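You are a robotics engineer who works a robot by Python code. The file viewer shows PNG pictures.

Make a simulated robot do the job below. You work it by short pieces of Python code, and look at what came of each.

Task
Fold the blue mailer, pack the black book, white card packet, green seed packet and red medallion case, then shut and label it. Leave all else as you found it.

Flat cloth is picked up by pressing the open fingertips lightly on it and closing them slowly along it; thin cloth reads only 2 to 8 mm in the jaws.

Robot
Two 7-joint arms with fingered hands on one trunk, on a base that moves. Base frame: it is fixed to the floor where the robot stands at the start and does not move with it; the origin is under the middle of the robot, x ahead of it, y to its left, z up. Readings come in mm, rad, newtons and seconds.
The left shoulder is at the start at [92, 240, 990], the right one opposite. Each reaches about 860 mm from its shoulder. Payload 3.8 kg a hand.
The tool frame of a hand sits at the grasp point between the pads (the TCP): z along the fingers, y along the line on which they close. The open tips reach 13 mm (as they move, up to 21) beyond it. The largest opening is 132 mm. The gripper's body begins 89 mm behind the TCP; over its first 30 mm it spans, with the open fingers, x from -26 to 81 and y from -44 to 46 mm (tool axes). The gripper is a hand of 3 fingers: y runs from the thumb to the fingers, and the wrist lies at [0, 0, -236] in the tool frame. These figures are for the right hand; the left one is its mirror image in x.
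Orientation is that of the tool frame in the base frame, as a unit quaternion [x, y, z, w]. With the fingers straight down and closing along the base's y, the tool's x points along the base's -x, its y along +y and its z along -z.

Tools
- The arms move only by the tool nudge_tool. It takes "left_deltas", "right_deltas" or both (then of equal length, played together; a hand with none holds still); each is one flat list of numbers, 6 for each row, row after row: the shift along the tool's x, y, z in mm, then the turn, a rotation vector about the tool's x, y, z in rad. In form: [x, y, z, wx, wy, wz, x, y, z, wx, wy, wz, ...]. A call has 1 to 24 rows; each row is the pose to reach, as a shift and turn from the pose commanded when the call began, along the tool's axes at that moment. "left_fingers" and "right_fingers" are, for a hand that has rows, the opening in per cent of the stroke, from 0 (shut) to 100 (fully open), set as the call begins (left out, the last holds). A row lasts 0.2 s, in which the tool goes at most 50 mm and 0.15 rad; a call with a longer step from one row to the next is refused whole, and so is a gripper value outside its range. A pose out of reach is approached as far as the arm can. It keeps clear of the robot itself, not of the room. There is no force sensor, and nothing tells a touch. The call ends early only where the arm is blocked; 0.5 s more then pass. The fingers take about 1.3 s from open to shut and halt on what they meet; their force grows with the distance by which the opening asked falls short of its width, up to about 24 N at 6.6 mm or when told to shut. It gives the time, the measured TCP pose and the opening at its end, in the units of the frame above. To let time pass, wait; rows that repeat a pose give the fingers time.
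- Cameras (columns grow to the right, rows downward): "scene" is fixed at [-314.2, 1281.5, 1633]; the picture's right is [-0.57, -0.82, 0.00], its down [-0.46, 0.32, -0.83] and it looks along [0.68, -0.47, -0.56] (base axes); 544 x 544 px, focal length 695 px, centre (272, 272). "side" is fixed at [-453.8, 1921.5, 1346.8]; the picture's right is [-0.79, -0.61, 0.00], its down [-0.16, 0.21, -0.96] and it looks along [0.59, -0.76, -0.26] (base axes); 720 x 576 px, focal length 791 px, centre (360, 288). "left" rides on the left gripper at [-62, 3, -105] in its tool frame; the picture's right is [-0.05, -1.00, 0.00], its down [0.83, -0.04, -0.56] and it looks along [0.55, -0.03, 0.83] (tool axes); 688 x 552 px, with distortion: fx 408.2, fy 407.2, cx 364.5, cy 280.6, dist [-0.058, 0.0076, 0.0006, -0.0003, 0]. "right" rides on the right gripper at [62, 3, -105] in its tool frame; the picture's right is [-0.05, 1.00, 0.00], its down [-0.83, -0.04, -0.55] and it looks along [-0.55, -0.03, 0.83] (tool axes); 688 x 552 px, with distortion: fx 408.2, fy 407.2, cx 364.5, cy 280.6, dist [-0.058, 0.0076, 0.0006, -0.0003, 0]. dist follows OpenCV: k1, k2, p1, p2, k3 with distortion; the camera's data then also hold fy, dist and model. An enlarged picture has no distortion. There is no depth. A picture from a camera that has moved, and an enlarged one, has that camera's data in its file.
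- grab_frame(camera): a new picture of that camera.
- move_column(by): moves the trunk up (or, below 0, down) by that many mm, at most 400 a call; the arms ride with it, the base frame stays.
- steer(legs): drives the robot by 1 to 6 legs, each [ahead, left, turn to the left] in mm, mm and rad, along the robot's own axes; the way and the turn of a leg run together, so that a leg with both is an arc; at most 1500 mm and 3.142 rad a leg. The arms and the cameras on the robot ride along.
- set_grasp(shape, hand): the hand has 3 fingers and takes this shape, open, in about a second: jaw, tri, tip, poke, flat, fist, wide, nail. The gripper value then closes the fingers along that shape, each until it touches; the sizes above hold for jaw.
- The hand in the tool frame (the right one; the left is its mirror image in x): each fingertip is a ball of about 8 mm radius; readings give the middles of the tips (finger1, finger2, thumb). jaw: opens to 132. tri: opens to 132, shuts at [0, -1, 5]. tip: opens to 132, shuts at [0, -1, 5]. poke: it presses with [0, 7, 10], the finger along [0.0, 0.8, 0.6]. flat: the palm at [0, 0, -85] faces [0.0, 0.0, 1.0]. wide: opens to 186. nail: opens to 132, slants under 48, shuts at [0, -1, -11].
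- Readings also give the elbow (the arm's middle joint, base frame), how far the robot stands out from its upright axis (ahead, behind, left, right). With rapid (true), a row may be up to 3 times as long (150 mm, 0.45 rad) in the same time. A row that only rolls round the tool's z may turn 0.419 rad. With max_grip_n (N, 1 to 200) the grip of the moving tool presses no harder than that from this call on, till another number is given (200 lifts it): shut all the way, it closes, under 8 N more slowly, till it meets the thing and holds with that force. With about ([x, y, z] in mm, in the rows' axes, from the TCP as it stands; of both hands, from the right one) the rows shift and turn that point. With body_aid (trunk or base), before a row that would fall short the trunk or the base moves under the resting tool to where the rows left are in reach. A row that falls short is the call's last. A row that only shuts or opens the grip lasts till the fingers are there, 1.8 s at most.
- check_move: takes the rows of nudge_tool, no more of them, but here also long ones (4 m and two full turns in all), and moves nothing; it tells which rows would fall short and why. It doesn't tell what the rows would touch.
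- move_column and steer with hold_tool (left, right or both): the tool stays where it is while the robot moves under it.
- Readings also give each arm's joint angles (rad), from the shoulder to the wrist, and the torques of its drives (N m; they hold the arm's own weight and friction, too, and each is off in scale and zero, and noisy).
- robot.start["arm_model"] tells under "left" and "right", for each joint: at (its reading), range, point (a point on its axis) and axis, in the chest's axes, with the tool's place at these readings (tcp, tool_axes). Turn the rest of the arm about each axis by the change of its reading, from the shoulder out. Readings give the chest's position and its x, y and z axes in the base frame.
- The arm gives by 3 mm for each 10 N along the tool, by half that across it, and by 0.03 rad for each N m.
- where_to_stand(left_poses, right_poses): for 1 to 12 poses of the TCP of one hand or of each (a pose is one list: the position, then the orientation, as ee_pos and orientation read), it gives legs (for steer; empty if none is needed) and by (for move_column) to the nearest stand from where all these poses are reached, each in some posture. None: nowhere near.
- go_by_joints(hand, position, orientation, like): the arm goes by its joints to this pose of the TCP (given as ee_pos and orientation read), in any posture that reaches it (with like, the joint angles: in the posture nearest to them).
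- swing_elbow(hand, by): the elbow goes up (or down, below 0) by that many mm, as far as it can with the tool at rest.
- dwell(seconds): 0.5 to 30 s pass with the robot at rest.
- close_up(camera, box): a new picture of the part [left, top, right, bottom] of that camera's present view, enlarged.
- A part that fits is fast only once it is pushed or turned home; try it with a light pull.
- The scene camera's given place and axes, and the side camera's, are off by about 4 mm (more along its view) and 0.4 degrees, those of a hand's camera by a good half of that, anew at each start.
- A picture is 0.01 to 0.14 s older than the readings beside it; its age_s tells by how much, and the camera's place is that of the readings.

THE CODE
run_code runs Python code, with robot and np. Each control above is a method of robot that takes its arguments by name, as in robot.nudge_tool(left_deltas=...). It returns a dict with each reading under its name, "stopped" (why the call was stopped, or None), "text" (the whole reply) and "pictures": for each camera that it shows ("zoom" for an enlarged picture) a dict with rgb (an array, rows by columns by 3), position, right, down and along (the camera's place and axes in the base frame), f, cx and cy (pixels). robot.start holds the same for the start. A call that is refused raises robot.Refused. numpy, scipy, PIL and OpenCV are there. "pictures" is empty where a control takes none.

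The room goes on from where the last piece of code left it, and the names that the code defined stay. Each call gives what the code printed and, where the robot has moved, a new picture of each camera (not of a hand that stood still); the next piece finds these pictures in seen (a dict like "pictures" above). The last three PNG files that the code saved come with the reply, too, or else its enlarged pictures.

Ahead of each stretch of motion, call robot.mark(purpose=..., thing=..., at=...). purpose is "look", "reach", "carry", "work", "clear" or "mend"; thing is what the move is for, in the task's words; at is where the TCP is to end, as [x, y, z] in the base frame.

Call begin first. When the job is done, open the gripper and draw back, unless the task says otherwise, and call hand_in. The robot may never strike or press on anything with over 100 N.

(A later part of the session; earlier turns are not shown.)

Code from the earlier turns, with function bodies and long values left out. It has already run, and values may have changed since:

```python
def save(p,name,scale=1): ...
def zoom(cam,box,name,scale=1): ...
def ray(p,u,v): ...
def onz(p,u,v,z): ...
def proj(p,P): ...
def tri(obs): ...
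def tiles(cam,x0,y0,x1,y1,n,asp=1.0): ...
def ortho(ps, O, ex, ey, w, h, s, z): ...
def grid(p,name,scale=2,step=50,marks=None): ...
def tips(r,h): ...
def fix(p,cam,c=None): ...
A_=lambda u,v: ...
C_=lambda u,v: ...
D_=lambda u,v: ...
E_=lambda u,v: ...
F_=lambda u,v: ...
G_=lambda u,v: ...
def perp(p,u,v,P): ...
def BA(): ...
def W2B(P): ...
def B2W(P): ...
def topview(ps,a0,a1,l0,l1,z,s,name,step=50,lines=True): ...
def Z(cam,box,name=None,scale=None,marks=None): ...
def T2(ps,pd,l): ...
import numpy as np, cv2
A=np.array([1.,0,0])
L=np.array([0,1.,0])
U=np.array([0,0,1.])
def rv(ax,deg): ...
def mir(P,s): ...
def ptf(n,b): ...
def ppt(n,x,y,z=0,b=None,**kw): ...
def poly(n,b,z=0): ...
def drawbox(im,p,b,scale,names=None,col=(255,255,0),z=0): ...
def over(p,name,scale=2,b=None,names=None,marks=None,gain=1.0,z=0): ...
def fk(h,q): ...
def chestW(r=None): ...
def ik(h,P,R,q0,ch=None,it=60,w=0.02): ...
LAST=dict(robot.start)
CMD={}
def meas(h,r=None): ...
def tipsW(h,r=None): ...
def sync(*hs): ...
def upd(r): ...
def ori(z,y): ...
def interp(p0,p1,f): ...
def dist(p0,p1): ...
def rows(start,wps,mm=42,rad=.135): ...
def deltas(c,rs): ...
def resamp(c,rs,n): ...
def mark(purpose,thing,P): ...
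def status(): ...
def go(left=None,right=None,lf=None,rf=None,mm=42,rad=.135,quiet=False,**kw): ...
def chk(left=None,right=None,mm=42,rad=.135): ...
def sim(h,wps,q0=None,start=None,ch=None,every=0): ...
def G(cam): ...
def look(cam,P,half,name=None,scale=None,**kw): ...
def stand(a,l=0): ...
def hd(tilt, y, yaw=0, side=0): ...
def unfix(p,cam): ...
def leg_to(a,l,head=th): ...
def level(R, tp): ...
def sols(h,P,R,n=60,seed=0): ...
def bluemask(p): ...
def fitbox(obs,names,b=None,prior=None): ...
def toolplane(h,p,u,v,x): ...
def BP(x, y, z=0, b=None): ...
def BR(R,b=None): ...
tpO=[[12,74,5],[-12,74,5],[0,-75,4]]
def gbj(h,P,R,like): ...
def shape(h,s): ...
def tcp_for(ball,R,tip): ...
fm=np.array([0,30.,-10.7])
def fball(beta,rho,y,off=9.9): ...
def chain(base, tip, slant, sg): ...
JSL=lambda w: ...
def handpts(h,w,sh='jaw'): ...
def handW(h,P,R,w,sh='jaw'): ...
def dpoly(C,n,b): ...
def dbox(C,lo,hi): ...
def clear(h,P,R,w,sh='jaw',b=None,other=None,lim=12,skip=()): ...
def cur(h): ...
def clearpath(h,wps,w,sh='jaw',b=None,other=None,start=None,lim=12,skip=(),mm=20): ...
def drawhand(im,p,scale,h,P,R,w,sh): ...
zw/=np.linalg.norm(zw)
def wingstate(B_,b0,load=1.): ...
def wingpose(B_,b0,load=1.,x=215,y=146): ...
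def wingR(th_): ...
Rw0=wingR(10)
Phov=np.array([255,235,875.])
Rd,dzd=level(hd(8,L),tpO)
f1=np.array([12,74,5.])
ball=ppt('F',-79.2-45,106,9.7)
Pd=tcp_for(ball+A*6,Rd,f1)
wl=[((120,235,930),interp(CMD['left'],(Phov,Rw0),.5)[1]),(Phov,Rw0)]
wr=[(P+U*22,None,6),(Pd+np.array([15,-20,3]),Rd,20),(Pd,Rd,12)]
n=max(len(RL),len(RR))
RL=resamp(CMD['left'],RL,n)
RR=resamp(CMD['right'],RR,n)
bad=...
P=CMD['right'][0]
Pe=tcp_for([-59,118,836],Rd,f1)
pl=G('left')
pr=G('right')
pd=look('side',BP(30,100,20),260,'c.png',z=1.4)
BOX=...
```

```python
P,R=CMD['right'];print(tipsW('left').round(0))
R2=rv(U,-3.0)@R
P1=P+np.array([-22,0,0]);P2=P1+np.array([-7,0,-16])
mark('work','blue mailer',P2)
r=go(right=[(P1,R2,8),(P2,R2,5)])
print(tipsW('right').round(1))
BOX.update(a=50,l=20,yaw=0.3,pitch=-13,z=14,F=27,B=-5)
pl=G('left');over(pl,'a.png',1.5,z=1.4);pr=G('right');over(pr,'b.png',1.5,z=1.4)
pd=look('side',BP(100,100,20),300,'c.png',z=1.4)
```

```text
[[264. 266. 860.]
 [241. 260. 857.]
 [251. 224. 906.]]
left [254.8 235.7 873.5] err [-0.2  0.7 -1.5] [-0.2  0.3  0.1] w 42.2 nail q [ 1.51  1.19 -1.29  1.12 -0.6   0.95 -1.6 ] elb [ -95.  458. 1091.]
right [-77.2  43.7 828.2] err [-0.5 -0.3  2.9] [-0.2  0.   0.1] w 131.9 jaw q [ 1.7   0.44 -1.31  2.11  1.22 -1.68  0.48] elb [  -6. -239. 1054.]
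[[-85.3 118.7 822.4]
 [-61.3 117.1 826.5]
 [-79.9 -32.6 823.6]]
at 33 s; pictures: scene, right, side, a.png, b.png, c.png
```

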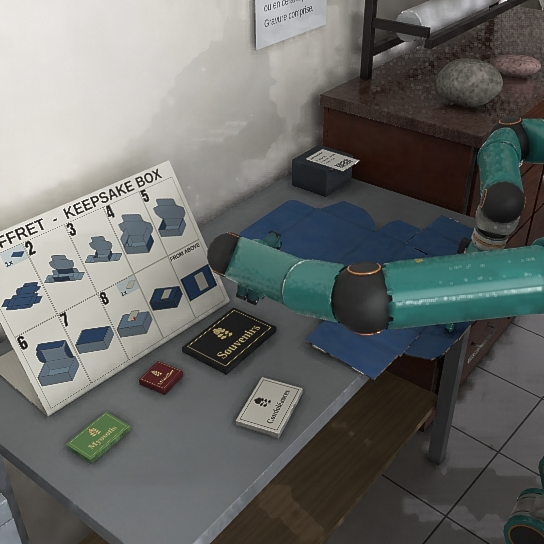

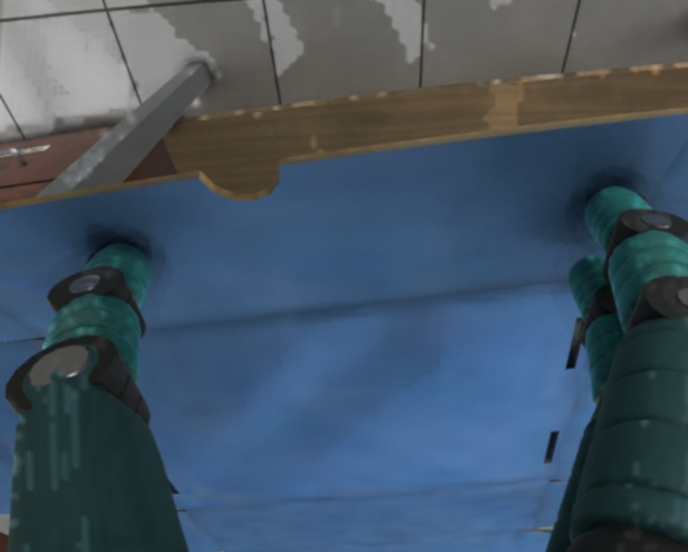

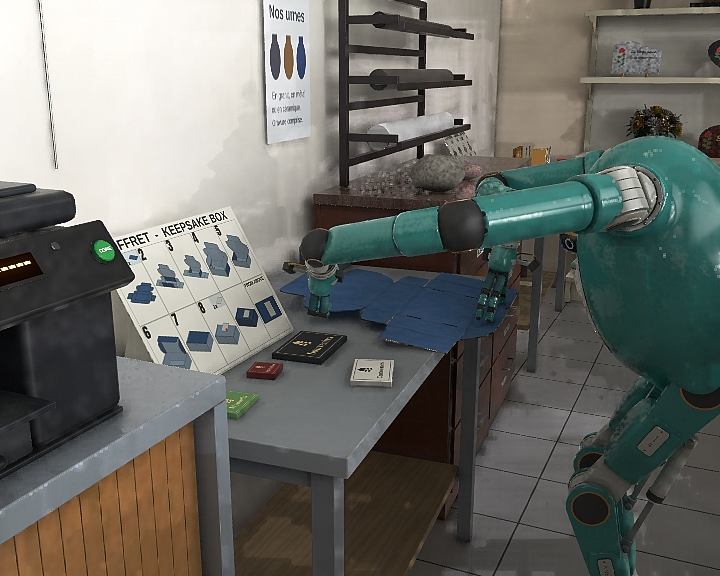

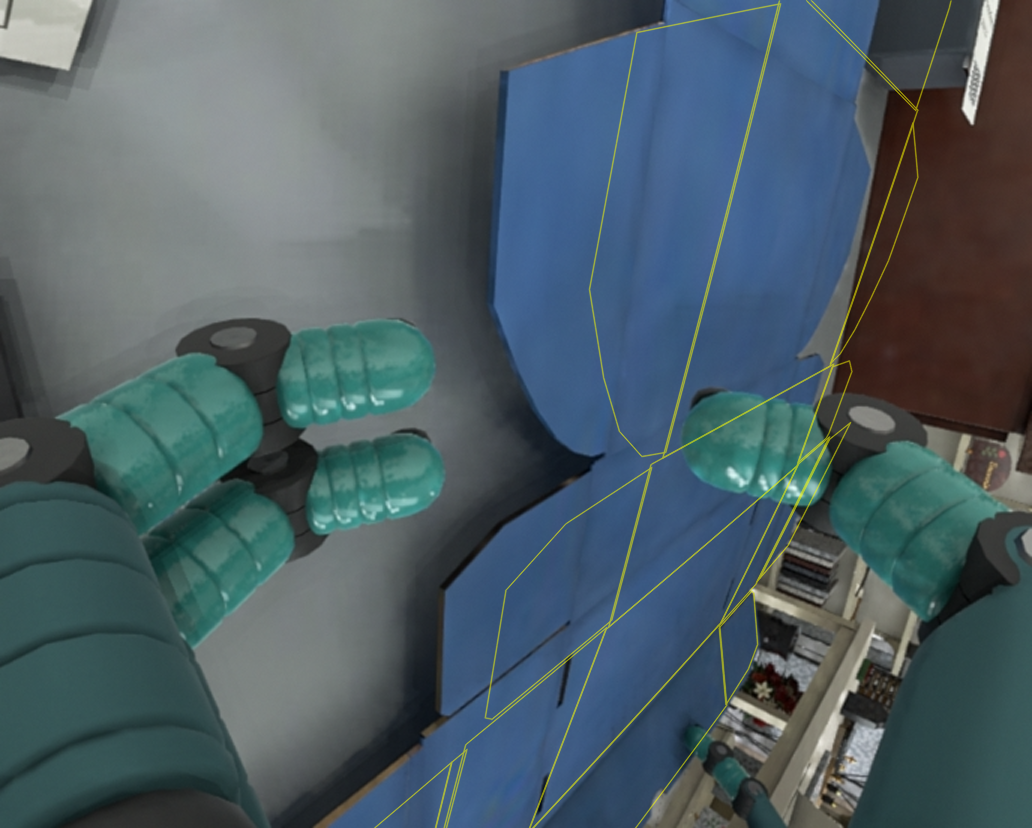

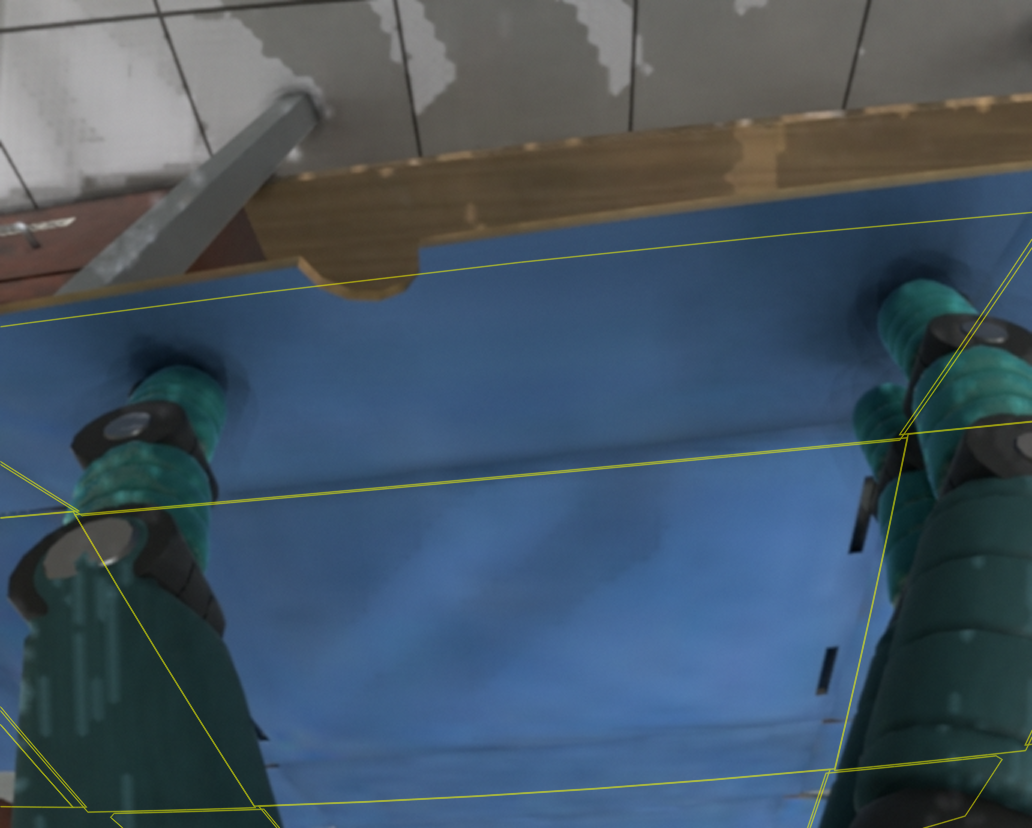

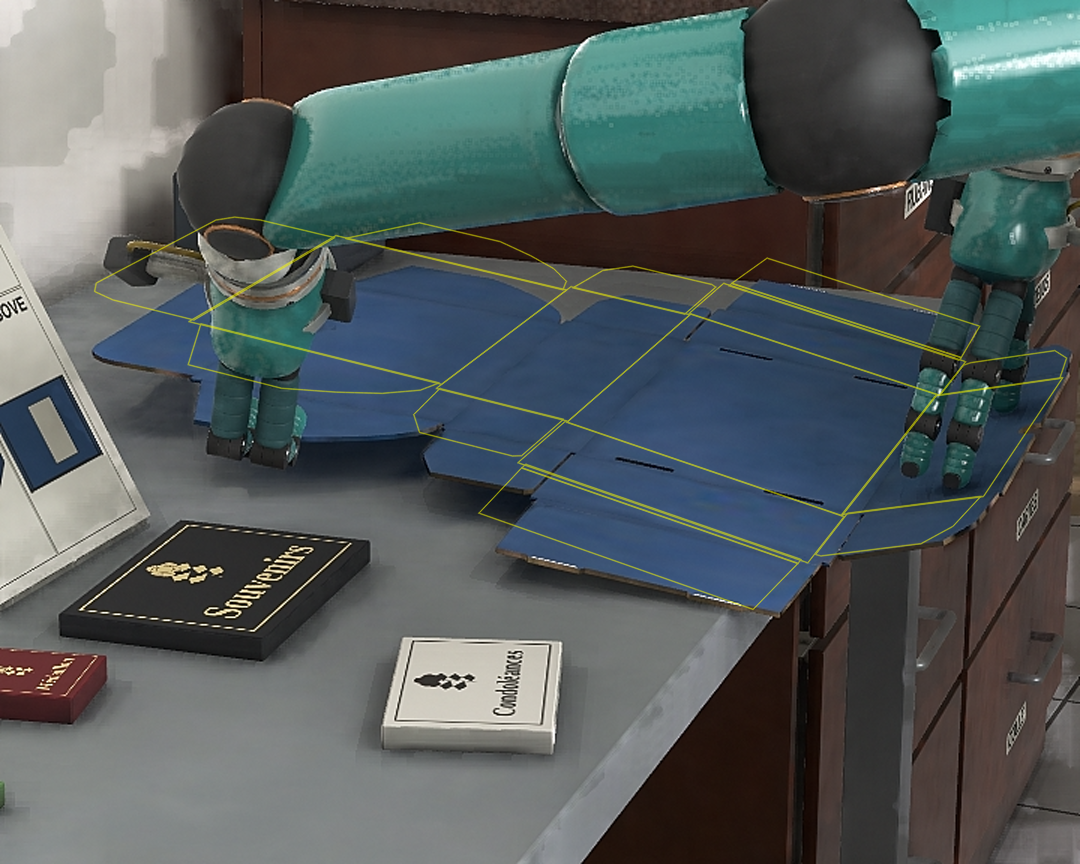

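```python
BOX=fitbox([(pd,1.5,497,549,'IL',(73,284.2,1.4)),(pd,1.5,779,611,'IL',(-73,284.2,1.4)),(pd,1.5,738,283,'IR',(73,-284.2,1.4)),(pd,1.5,429,473,'eBL',(138.8,194.8,1.4)),(pl,1.5,444,588,'eBL',(138.8,194.8,1.4)),(pl,1.5,495,305,'wL',(224.7,181,1.4)),(pl,1.5,508,71,'wL',(280.7,181,1.4)),(pd,1.5,195,418,'wL',(280.7,181,1.4)),(pl,1.5,567,662,'base',(57.8,116.6,1.4)),(pr,1.5,869,479,'base',(-57.5,116.6,1.4)),(pr,1.5,822,693,'base',(57.8,116.6,1.4)),(pd,1.5,616,459,'base',(57.8,116.6,1.4)),(pd,1.5,823,503,'base',(-57.5,116.6,1.4)),(pd,1.5,721,350,'base',(57.8,-116.6,1.4)),(pr,1.5,300,263,'F',(-156.6,-11.4,0)),(pr,1.5,419,243,'F',(-156.6,11.4,0))],['a','l','yaw','F','pitch','z','B','lid','SL','SR'])
print(ppt('wL',215,146,-1.4).round(1),ppt('wL',203,168,-1.4).round(1),ppt('wL',227,181,-1.4).round(1))
```

```text
{'a': 48.4, 'l': 20.5, 'yaw': 2.7, 'F': 18.9, 'pitch': -6.8, 'z': 5.8, 'B': -2.3, 'lid': 1.4, 'SL': -0.1, 'SR': -0.7} res [1.2 2.4 6.1 0.5 1.9 1.5 0.6 2.  3.2 0.7 1.4 0.9 1.2 5.5 0.5 0.6]
[255.2 176.5 828.3] [242.3 197.9 827. ] [265.5 212.  829.5]
at 33 s; pictures: none, as the robot has not moved
```

```python
P,R=CMD['right'];Rw0=BR(wingR(10),dict(BOX,yaw=2.7))
Pl=tcp_for([250,238,836],Rw0,fm)
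print(clear('left',Pl,Rw0,43,'nail',lim=15))
mark('reach','lid of the blue mailer',Pl)
r=go(right=[(P+np.array([-1,0,-7]),R,2.5)],left=[(Pl,Rw0,20)])
print(tipsW('left').round(1))
BOX.update(pitch=-12,z=12.5)
pl=G('left');over(pl,'a.png',1.5,z=1.4)
pd=look('side',BP(150,150,20),250,'b.png',z=1.4)
```

```text
['table:f2m 13', 'book:f2p 15']
left [253.2 210.5 852.2] err [-0.7 -0.5 -0.1] [ 0.2 -0.1  0.1] w 42.2 nail q [ 1.48  1.18 -1.31  1.21 -0.63  0.8  -1.54] elb [ -94.  458. 1086.]
right [-78.1  44.6 820.4] err [-0.5  0.7  2.1] [-0.3 -0.   0. ] w 131.9 jaw q [ 1.69  0.43 -1.33  2.1   1.21 -1.67  0.49] elb [ -11. -236. 1046.]
[[261.1 241.1 838.8]
 [238.4 233.9 835.3]
 [249.7 198.8 884.2]]
at 34 s; pictures: scene, right, left, side, a.png, b.png
```

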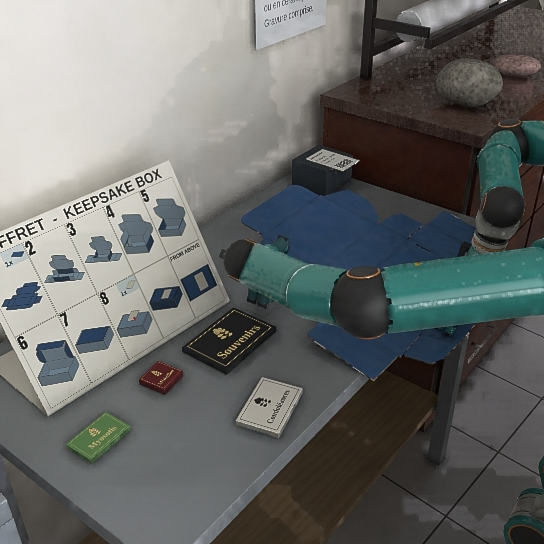

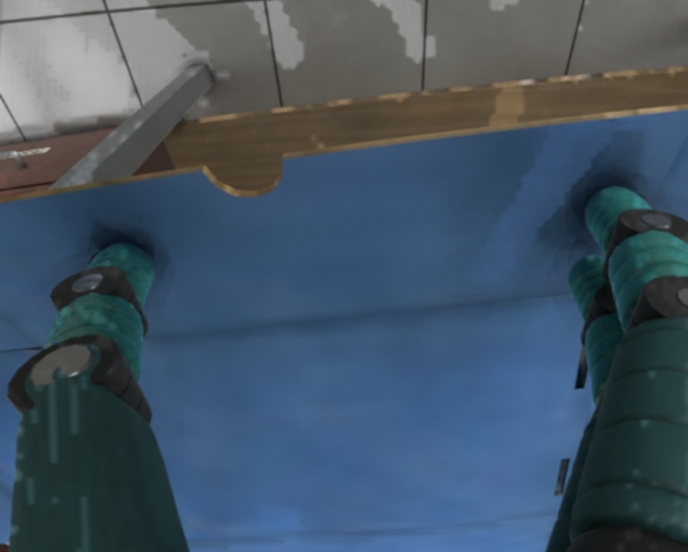

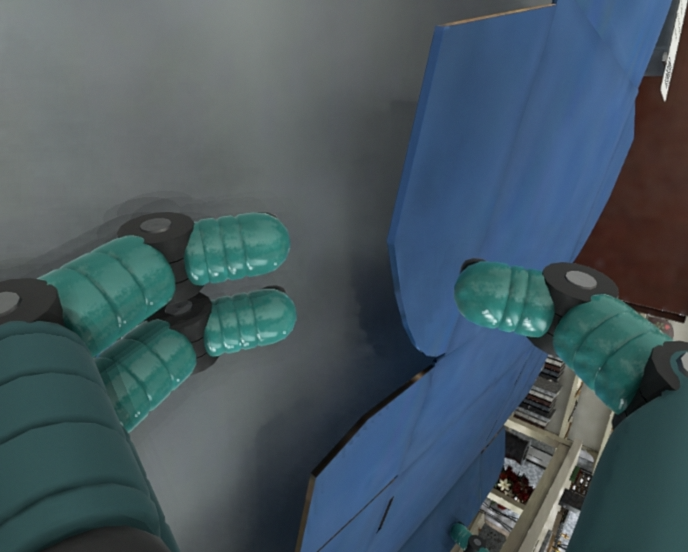

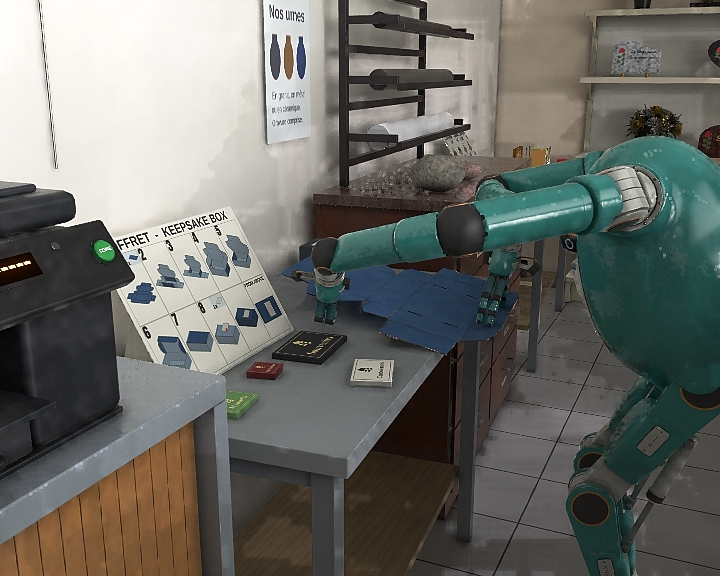

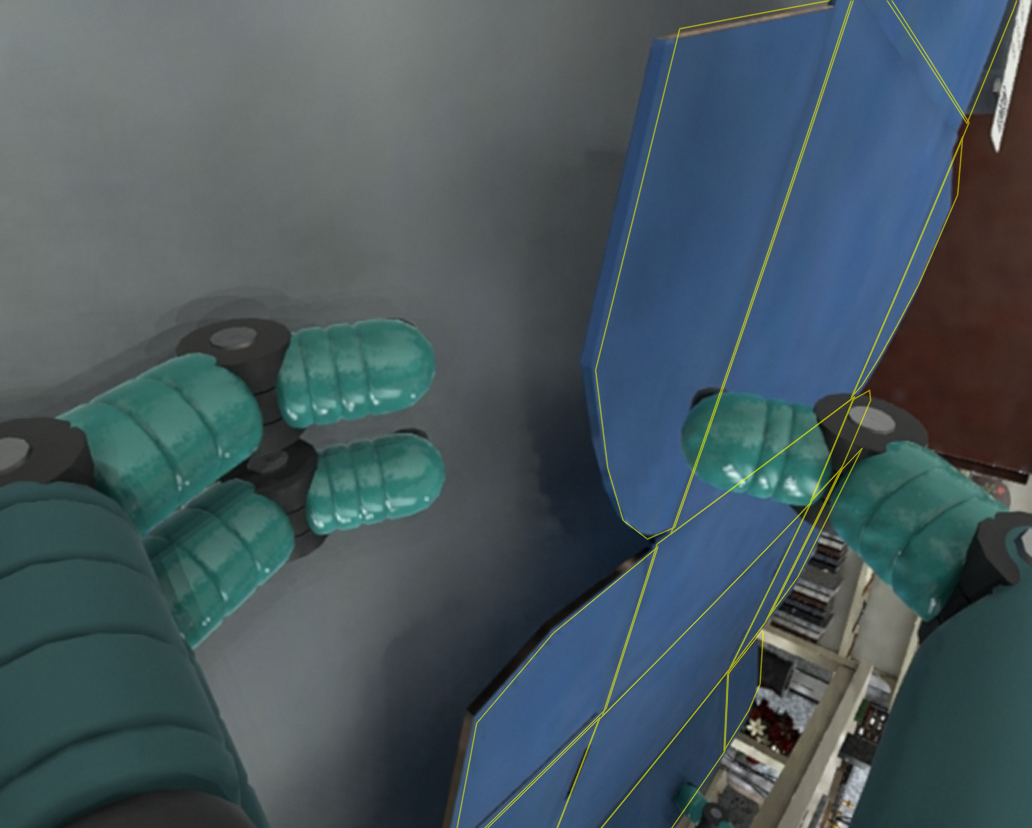

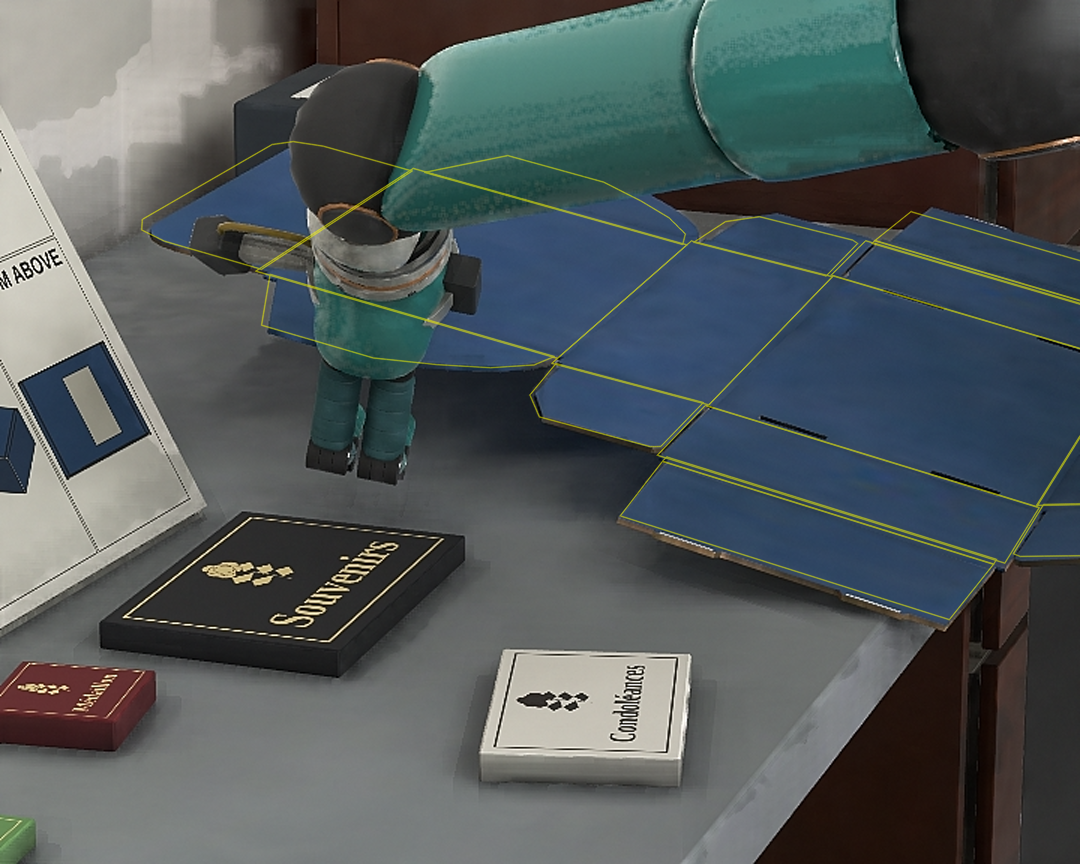

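```python
Pl1=tcp_for([250,228,830.5],Rw0,fm);Pl2=tcp_for([252,174,830.5],Rw0,fm);Pl3=tcp_for([252,174,841],Rw0,fm)
print(clear('left',Pl2,Rw0,43,'nail',lim=15),clear('left',Pl3,Rw0,43,'nail',lim=15))
r=go(left=[(Pl1,Rw0,12),(Pl2,Rw0,20),(Pl3,Rw0,11)])
print(tipsW('left').round(1))
BT=dict(BOX,a=49,pitch=0,z=0,B=0,lid=0,SL=0,SR=0,F=35)
for x0,tl in [(-20,38),(-10,42),(0,45),(0,50),(10,50),(20,52)]:
    Rhold,dzh=level(hd(tl,L),tpO);hold=(BP(x0,-5,11-dzh-1.5,BT),BR(Rhold,BT),132,'jaw')
    print(x0,tl,[clear('right',*hold,b=wingstate(B_,BT),skip=('base','table')) for B_ in (122,128)])
    sim('right',[hold[:2]])
```

```text
['lid:thT 11', 'wL:thT 12', 'table:f2m 7'] ['wL:f2T 4']
left [255.1 147.2 857.5] err [-0.8  0.3  0.2] [ 0.2 -0.1  0.1] w 42.2 nail q [ 1.57  1.11 -1.39  1.29 -0.69  0.68 -1.4 ] elb [ -75.  435. 1090.]
right [-78.1  44.6 820.5] err [-0.5  0.7  2.2] [-0.3  0.1 -0.1] w 131.8 jaw q [ 1.69  0.43 -1.33  2.1   1.21 -1.67  0.48] elb [  -9. -239. 1049.]
[[263.  177.9 844.1]
 [240.3 170.7 840.6]
 [251.6 135.5 889.5]]
-20 38 [['F:cam 1', 'lid:dbox 9', 'tuck:wrist -3'], ['F:cam 1', 'lid:dbox -11', 'tuck:wrist -29']]
right rows 4 worst 0.0 margins [1.17 0.88 0.92 0.31 1.78 0.38 2.49] end q [ 1.8   0.58 -1.64  2.21  0.65 -1.57  0.51] elbow [  -4. -273. 1088.]
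-10 42 [['F:cam -6', 'lid:dbox 11', 'tuck:wrist 4'], ['F:cam -6', 'lid:dbox -11', 'tuck:wrist -26']]
right rows 5 worst 0.0 margins [1.15 0.87 0.87 0.31 1.76 0.38 2.46] end q [ 1.81  0.57 -1.7   2.2   0.56 -1.57  0.55] elbow [  -4. -270. 1091.]
0 45 [['F:cam -7', 'lid:dbox 11', 'tuck:wrist 9'], ['F:cam -7', 'lid:dbox -10', 'tuck:wrist -22']]
right rows 5 worst 0.0 margins [1.16 0.87 0.84 0.32 1.77 0.38 2.45] end q [ 1.81  0.56 -1.72  2.19  0.5  -1.57  0.55] elbow [  -4. -270. 1089.]
0 50 [['F:cam -16'], ['F:cam -16', 'lid:dbox 1', 'tuck:wrist -2']]
right rows 6 worst 0.0 margins [1.14 0.87 0.77 0.29 1.77 0.37 2.38] end q [ 1.83  0.54 -1.8   2.21  0.39 -1.61  0.62] elbow [  -3. -260. 1089.]
10 50 [['F:cam -11'], ['F:cam -11', 'lid:dbox -5', 'tuck:wrist -8']]
right rows 6 worst 0.0 margins [1.15 0.87 0.78 0.31 1.77 0.38 2.41] end q [ 1.82  0.55 -1.78  2.18  0.39 -1.59  0.6 ] elbow [  -4. -266. 1088.]
20 52 [['F:cam -10', 'lid:dbox 11'], ['F:cam -10', 'lid:dbox -6', 'tuck:wrist -6']]
right rows 6 worst 0.0 margins [1.15 0.87 0.77 0.32 1.77 0.38 2.41] end q [ 1.81  0.55 -1.79  2.16  0.34 -1.58  0.59] elbow [  -4. -268. 1085.]
at 35 s; pictures: scene, left, side
```

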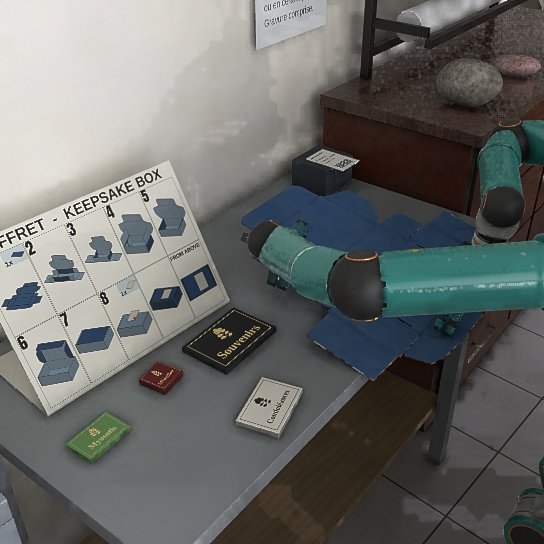

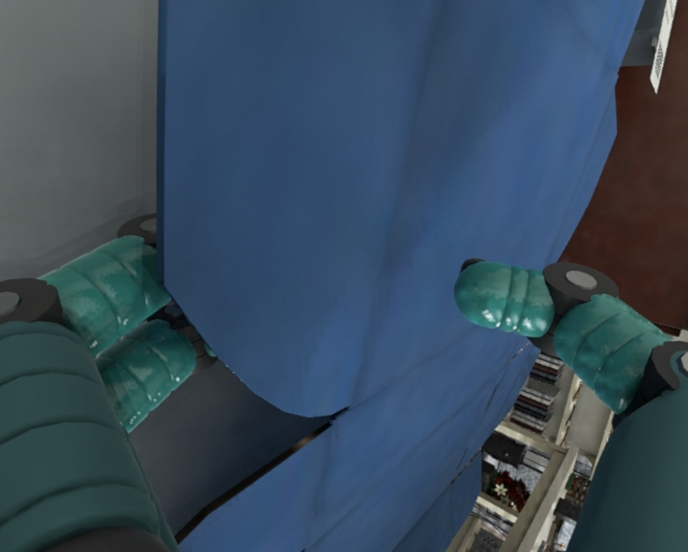

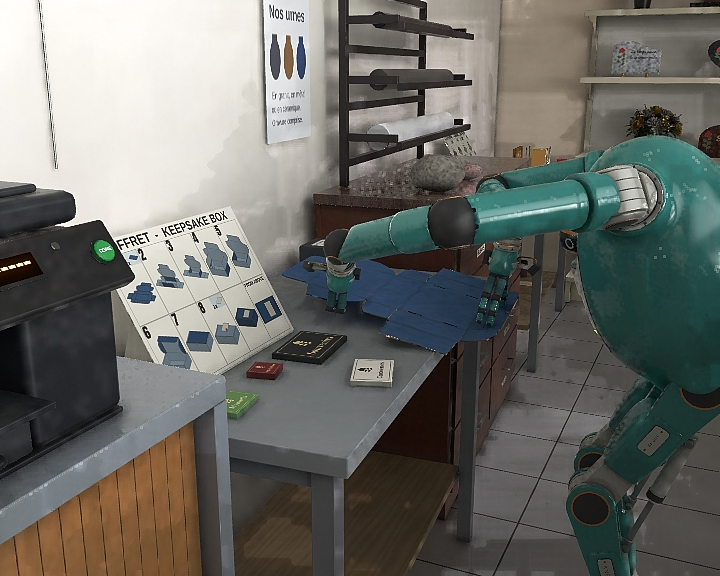

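```python
Rhold,dzh=level(hd(48,L),tpO);Rhold=BR(Rhold,BT);Phold=BP(12,0,11-dzh,BT)
P,R=CMD['right']
wr=[(P+np.array([4,0,14]),R,7),(P+np.array([35,-5,40]),interp((P,R),(P,Rhold),.25)[1],25),(Phold+np.array([-8,0,34]),interp((P,R),(P,Rhold),.9)[1],30),(Phold+U*18,Rhold,16),(Phold-U*7.5,Rhold,7)]
mark('reach','base of the blue mailer',Phold)
r=go(right=wr)
print(LAST['right_fingertips'],tipsW('right').round(1),LAST['right_joint torques'])
BOX=dict(BT,B=12,lid=7,wL=6,F=28)
pl=G('left');over(pl,'a.png',1.5,z=1.4);pr=G('right');over(pr,'b.png',1.5,z=1.4)
pd=look('side',BP(100,100,20),280,'c.png',z=1.4)
```

```text
left [255.2 147.  855.9] err [-0.8  0.1 -1.4] [-0.1 -0.2  0.2] w 44.3 nail q [ 1.56  1.11 -1.39  1.29 -0.68  0.67 -1.4 ] elb [ -77.  437. 1092.]
right [ 62.2  22.9 819.6] err [1.2 1.8 7.6] [-0.6 -0.7  0.1] w 131.8 jaw q [ 1.73  0.55 -1.67  2.15  0.4  -1.62  0.47] elb [  -5. -273. 1061.]
[[12.6, 74.4, 5.2], [-11.8, 74.1, 4.5], [0.5, -76.1, 3.5]] [[ 48.7  96.8 810.6]
 [ 64.3  97.4 829.3]
 [ 73.7 -52.1 813. ]] [6.82, 2.22, 1.14, 2.33, 1.04, 0.59, 0.47]
at 39 s; pictures: scene, right, side, a.png, b.png, c.png
```

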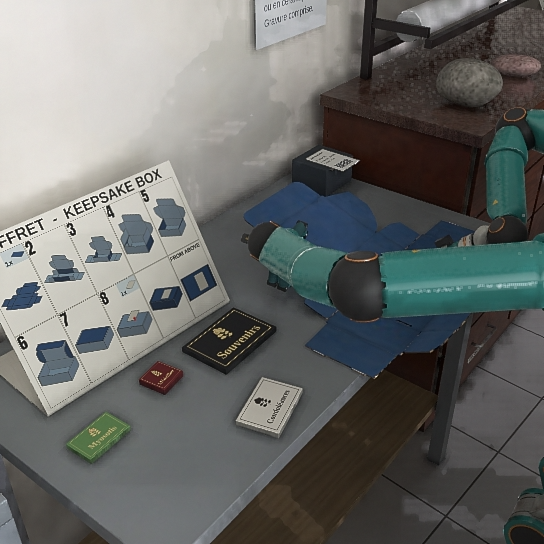

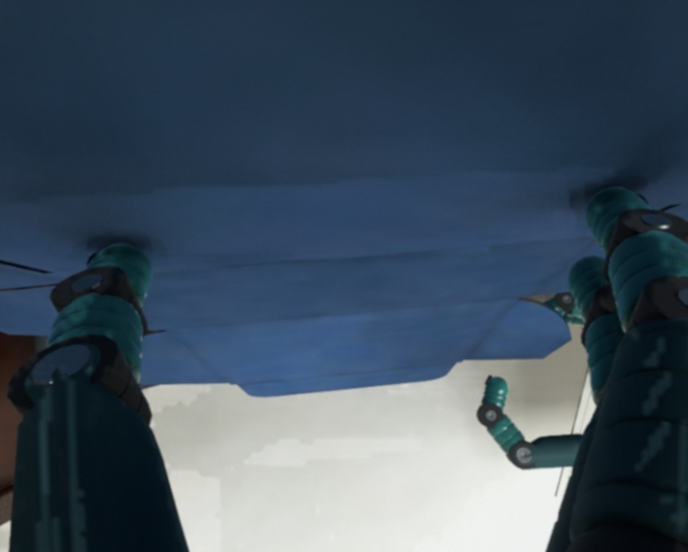

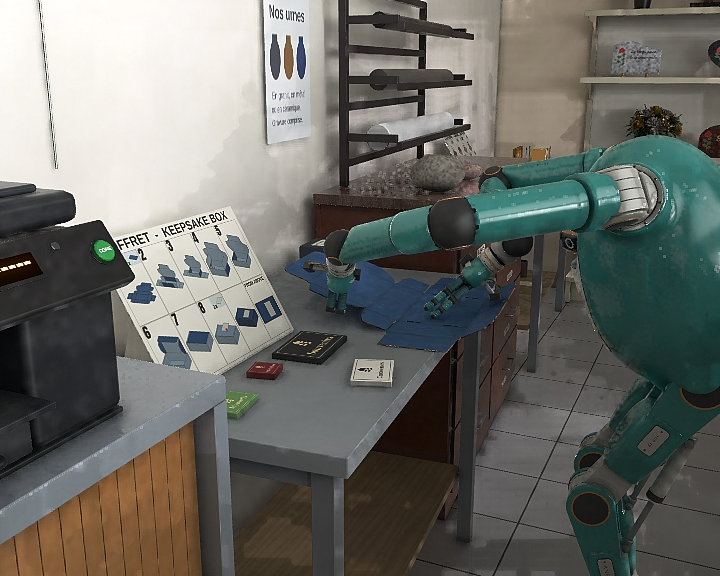

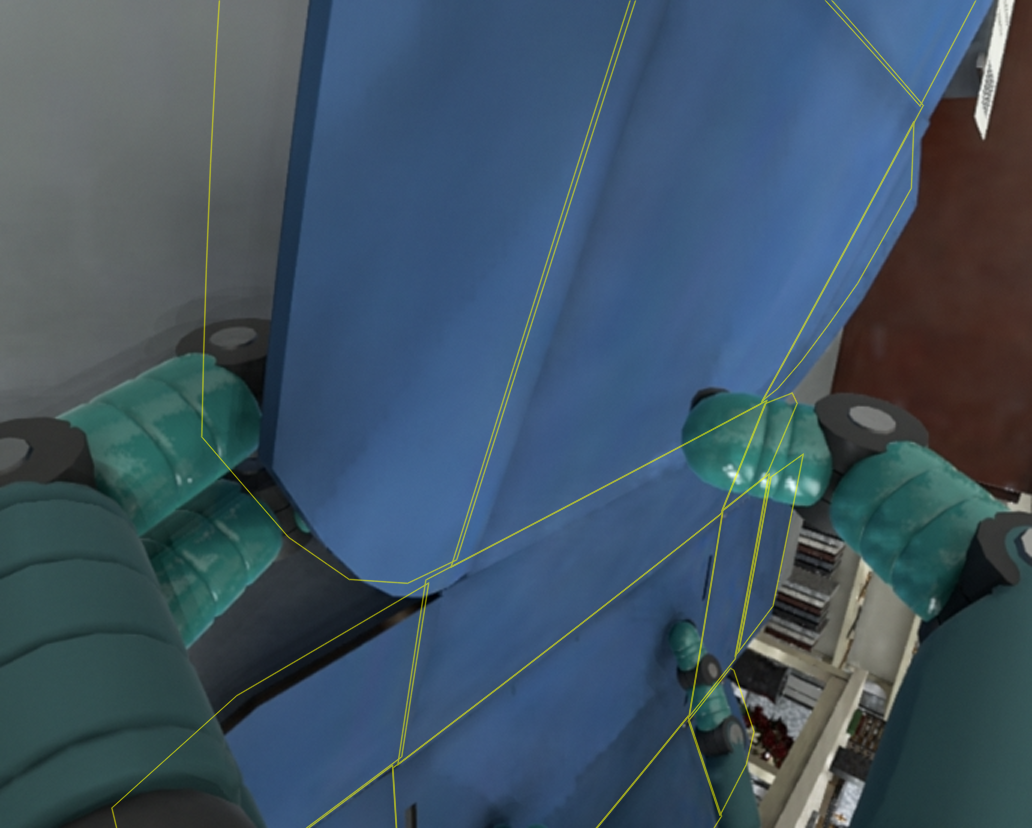

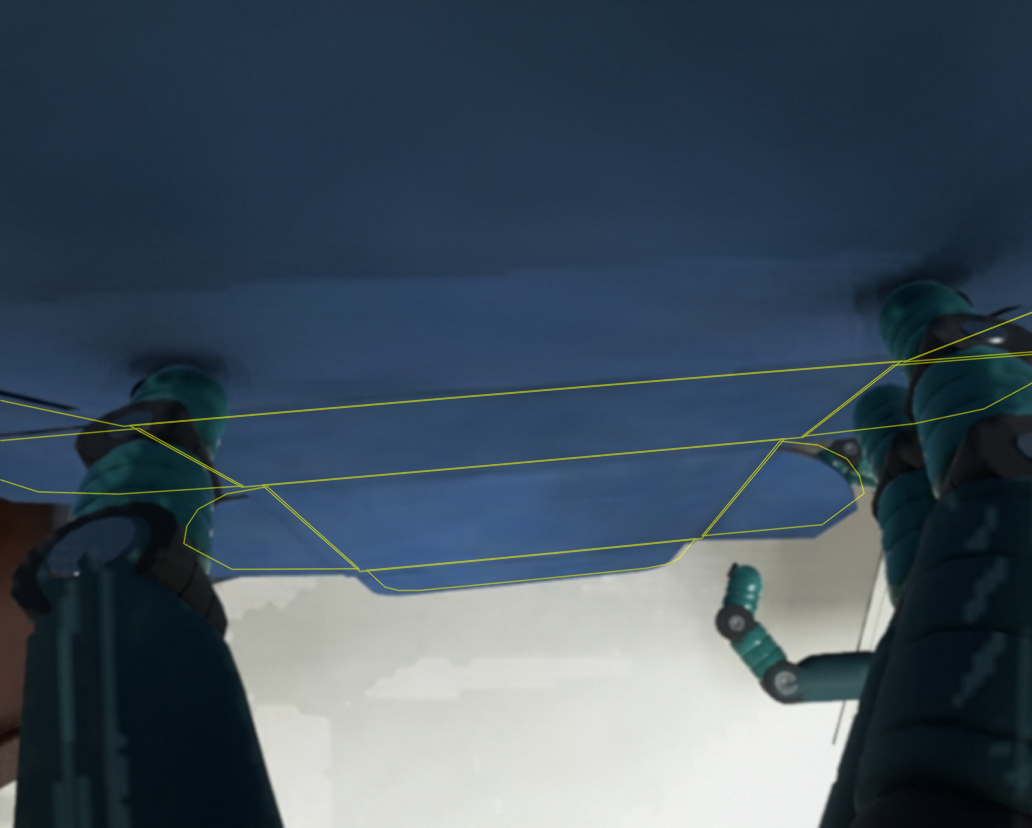

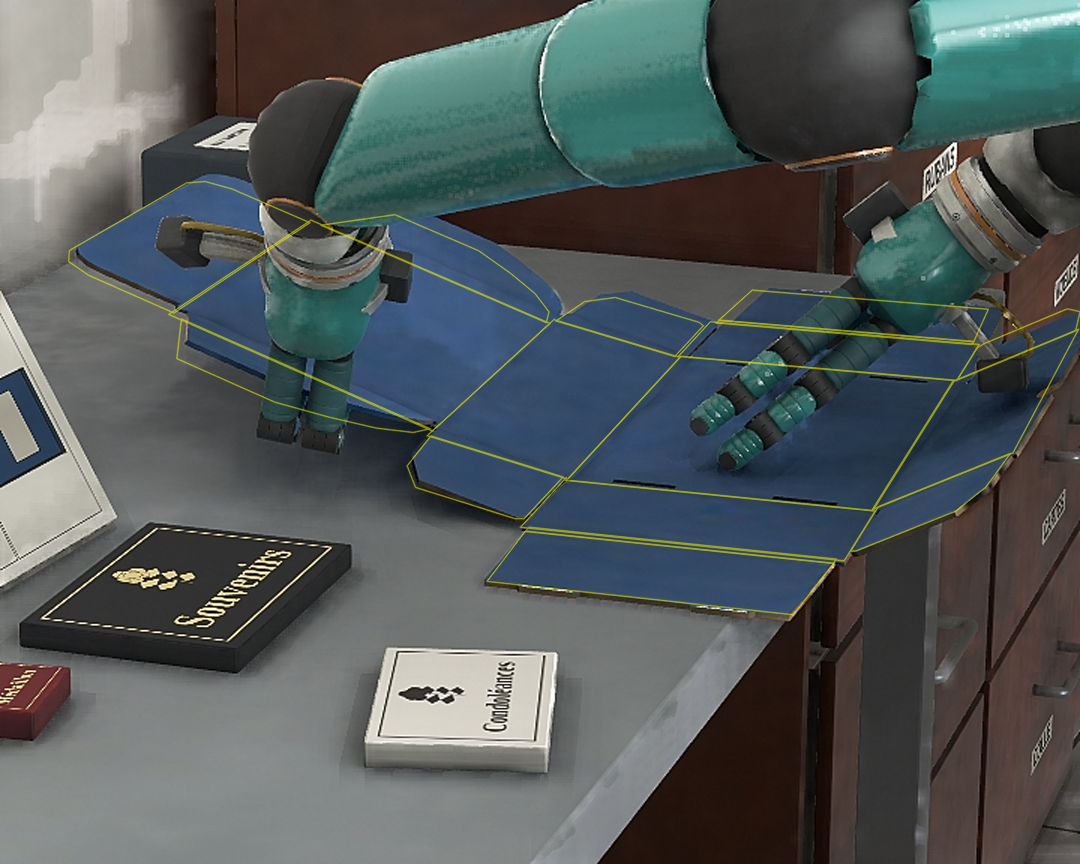

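```python
BOX=fitbox([(pd,1.5,487,581,'IL',(73,284.2,1.4)),(pd,1.5,791,614,'IL',(-73,284.2,1.4)),(pd,1.5,757,289,'IR',(73,-284.2,1.4)),(pd,1.5,419,481,'eBL',(138.8,194.8,1.4)),(pd,1.5,629,291,'eBR',(138.8,-194.8,1.4)),(pl,1.5,275,467,'wL',(224.7,181,1.4)),(pd,1.5,187,339,'wL',(280.7,181,1.4)),(pr,1.5,816,536,'wL',(280.7,181,1.4)),(pr,1.5,857,510,'wL',(224.7,181,1.4)),(pd,1.5,613,481,'base',(57.8,116.6,1.4)),(pd,1.5,837,503,'base',(-57.5,116.6,1.4)),(pd,1.5,177,308,'lid',(311.7,112.3,1.4)),(pr,1.5,356,575,'lid',(311.7,-112.3,1.4)),(pr,1.5,695,541,'lid',(311.7,112.3,1.4))],['a','l','yaw','B','lid','wL','roll','pitch','z'])
R_,t_=ptf('wL',BOX);print(((tipsW('left')-t_)@R_).round(1),LAST['left_joint torques'])
```

```text
{'a': 47.3, 'l': 17.9, 'yaw': 2.2, 'B': 16.2, 'lid': 2.1, 'wL': 11.0, 'roll': -0.1, 'pitch': 0.3, 'z': -0.4} res [0.6 0.8 2.  0.6 2.8 0.3 1.6 1.4 1.6 0.1 1.2 1.6 3.2 0.5]
[[227.5 150.   -9.7]
 [203.6 144.5  -8.1]
 [229.2 118.   44.7]] [15.43, 5.03, 7.5, 0.25, 0.75, -0.76, -0.07]
at 39 s; pictures: none, as the robot has not moved
```

```python
BOX.update(roll=0,pitch=0,z=0)
def wingpose2(B_,x=214,y=142):
    b=dict(BOX,B=B_,lid=14-7*max(np.cos(np.radians(B_)),-.5),wL=13);R=BR(wingR(B_+b['lid']));ball=ppt('wL',x,y,-9.7,b=b);return tcp_for(ball,R,fm),R,b
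W=[]
for B_ in (26,38,50,62,75,88,100):
    P,R,b=wingpose2(B_);W.append((P,R,20));print(B_,P.round(0),clear('left',P,R,43,'nail',b,cur('right'),lim=10))
mark('work','back wall of the blue mailer',W[-1][0])
r=go(left=W);BOX=b
print(tipsW('right').round(1),LAST['left_joint torques'])
pl=G('left');over(pl,'a.png',1.5);pr=G('right');over(pr,'b.png',1.5)
pd=look('side',BP(50,100,120),280,'c.png')
```

```text
26 [228. 141. 876.] ['wL:f1T -0']
38 [205. 142. 895.] ['wL:f1T -1']
50 [180. 144. 909.] ['wL:f1T -1']
62 [152. 147. 919.] ['wL:f1T -1']
75 [121. 150. 924.] ['wL:f1T -2']
88 [ 89. 152. 922.] ['wL:f1T -1']
100 [ 60. 151. 917.] ['wL:f2T -0']
left [ 60.5 151.4 917.5] err [0.7 0.7 0.6] [ 0.1 -0.1 -0.1] w 42.4 nail q [ 1.3   1.62 -1.12  2.2  -1.13  0.46 -2.55] elb [-206.  534. 1150.]
right [ 60.5  23.2 818.2] err [-0.5  2.1  6.2] [-0.7 -0.5  0.2] w 131.4 jaw q [ 1.73  0.55 -1.67  2.15  0.4  -1.62  0.47] elb [  -5. -273. 1061.]
[[ 46.9  97.1 809.2]
 [ 62.5  97.7 827.9]
 [ 72.3 -50.8 811.6]] [7.25, 4.9, 5.91, 1.03, 0.41, -0.5, -0.07]
at 43 s; pictures: scene, left, side, a.png, b.png, c.png
```

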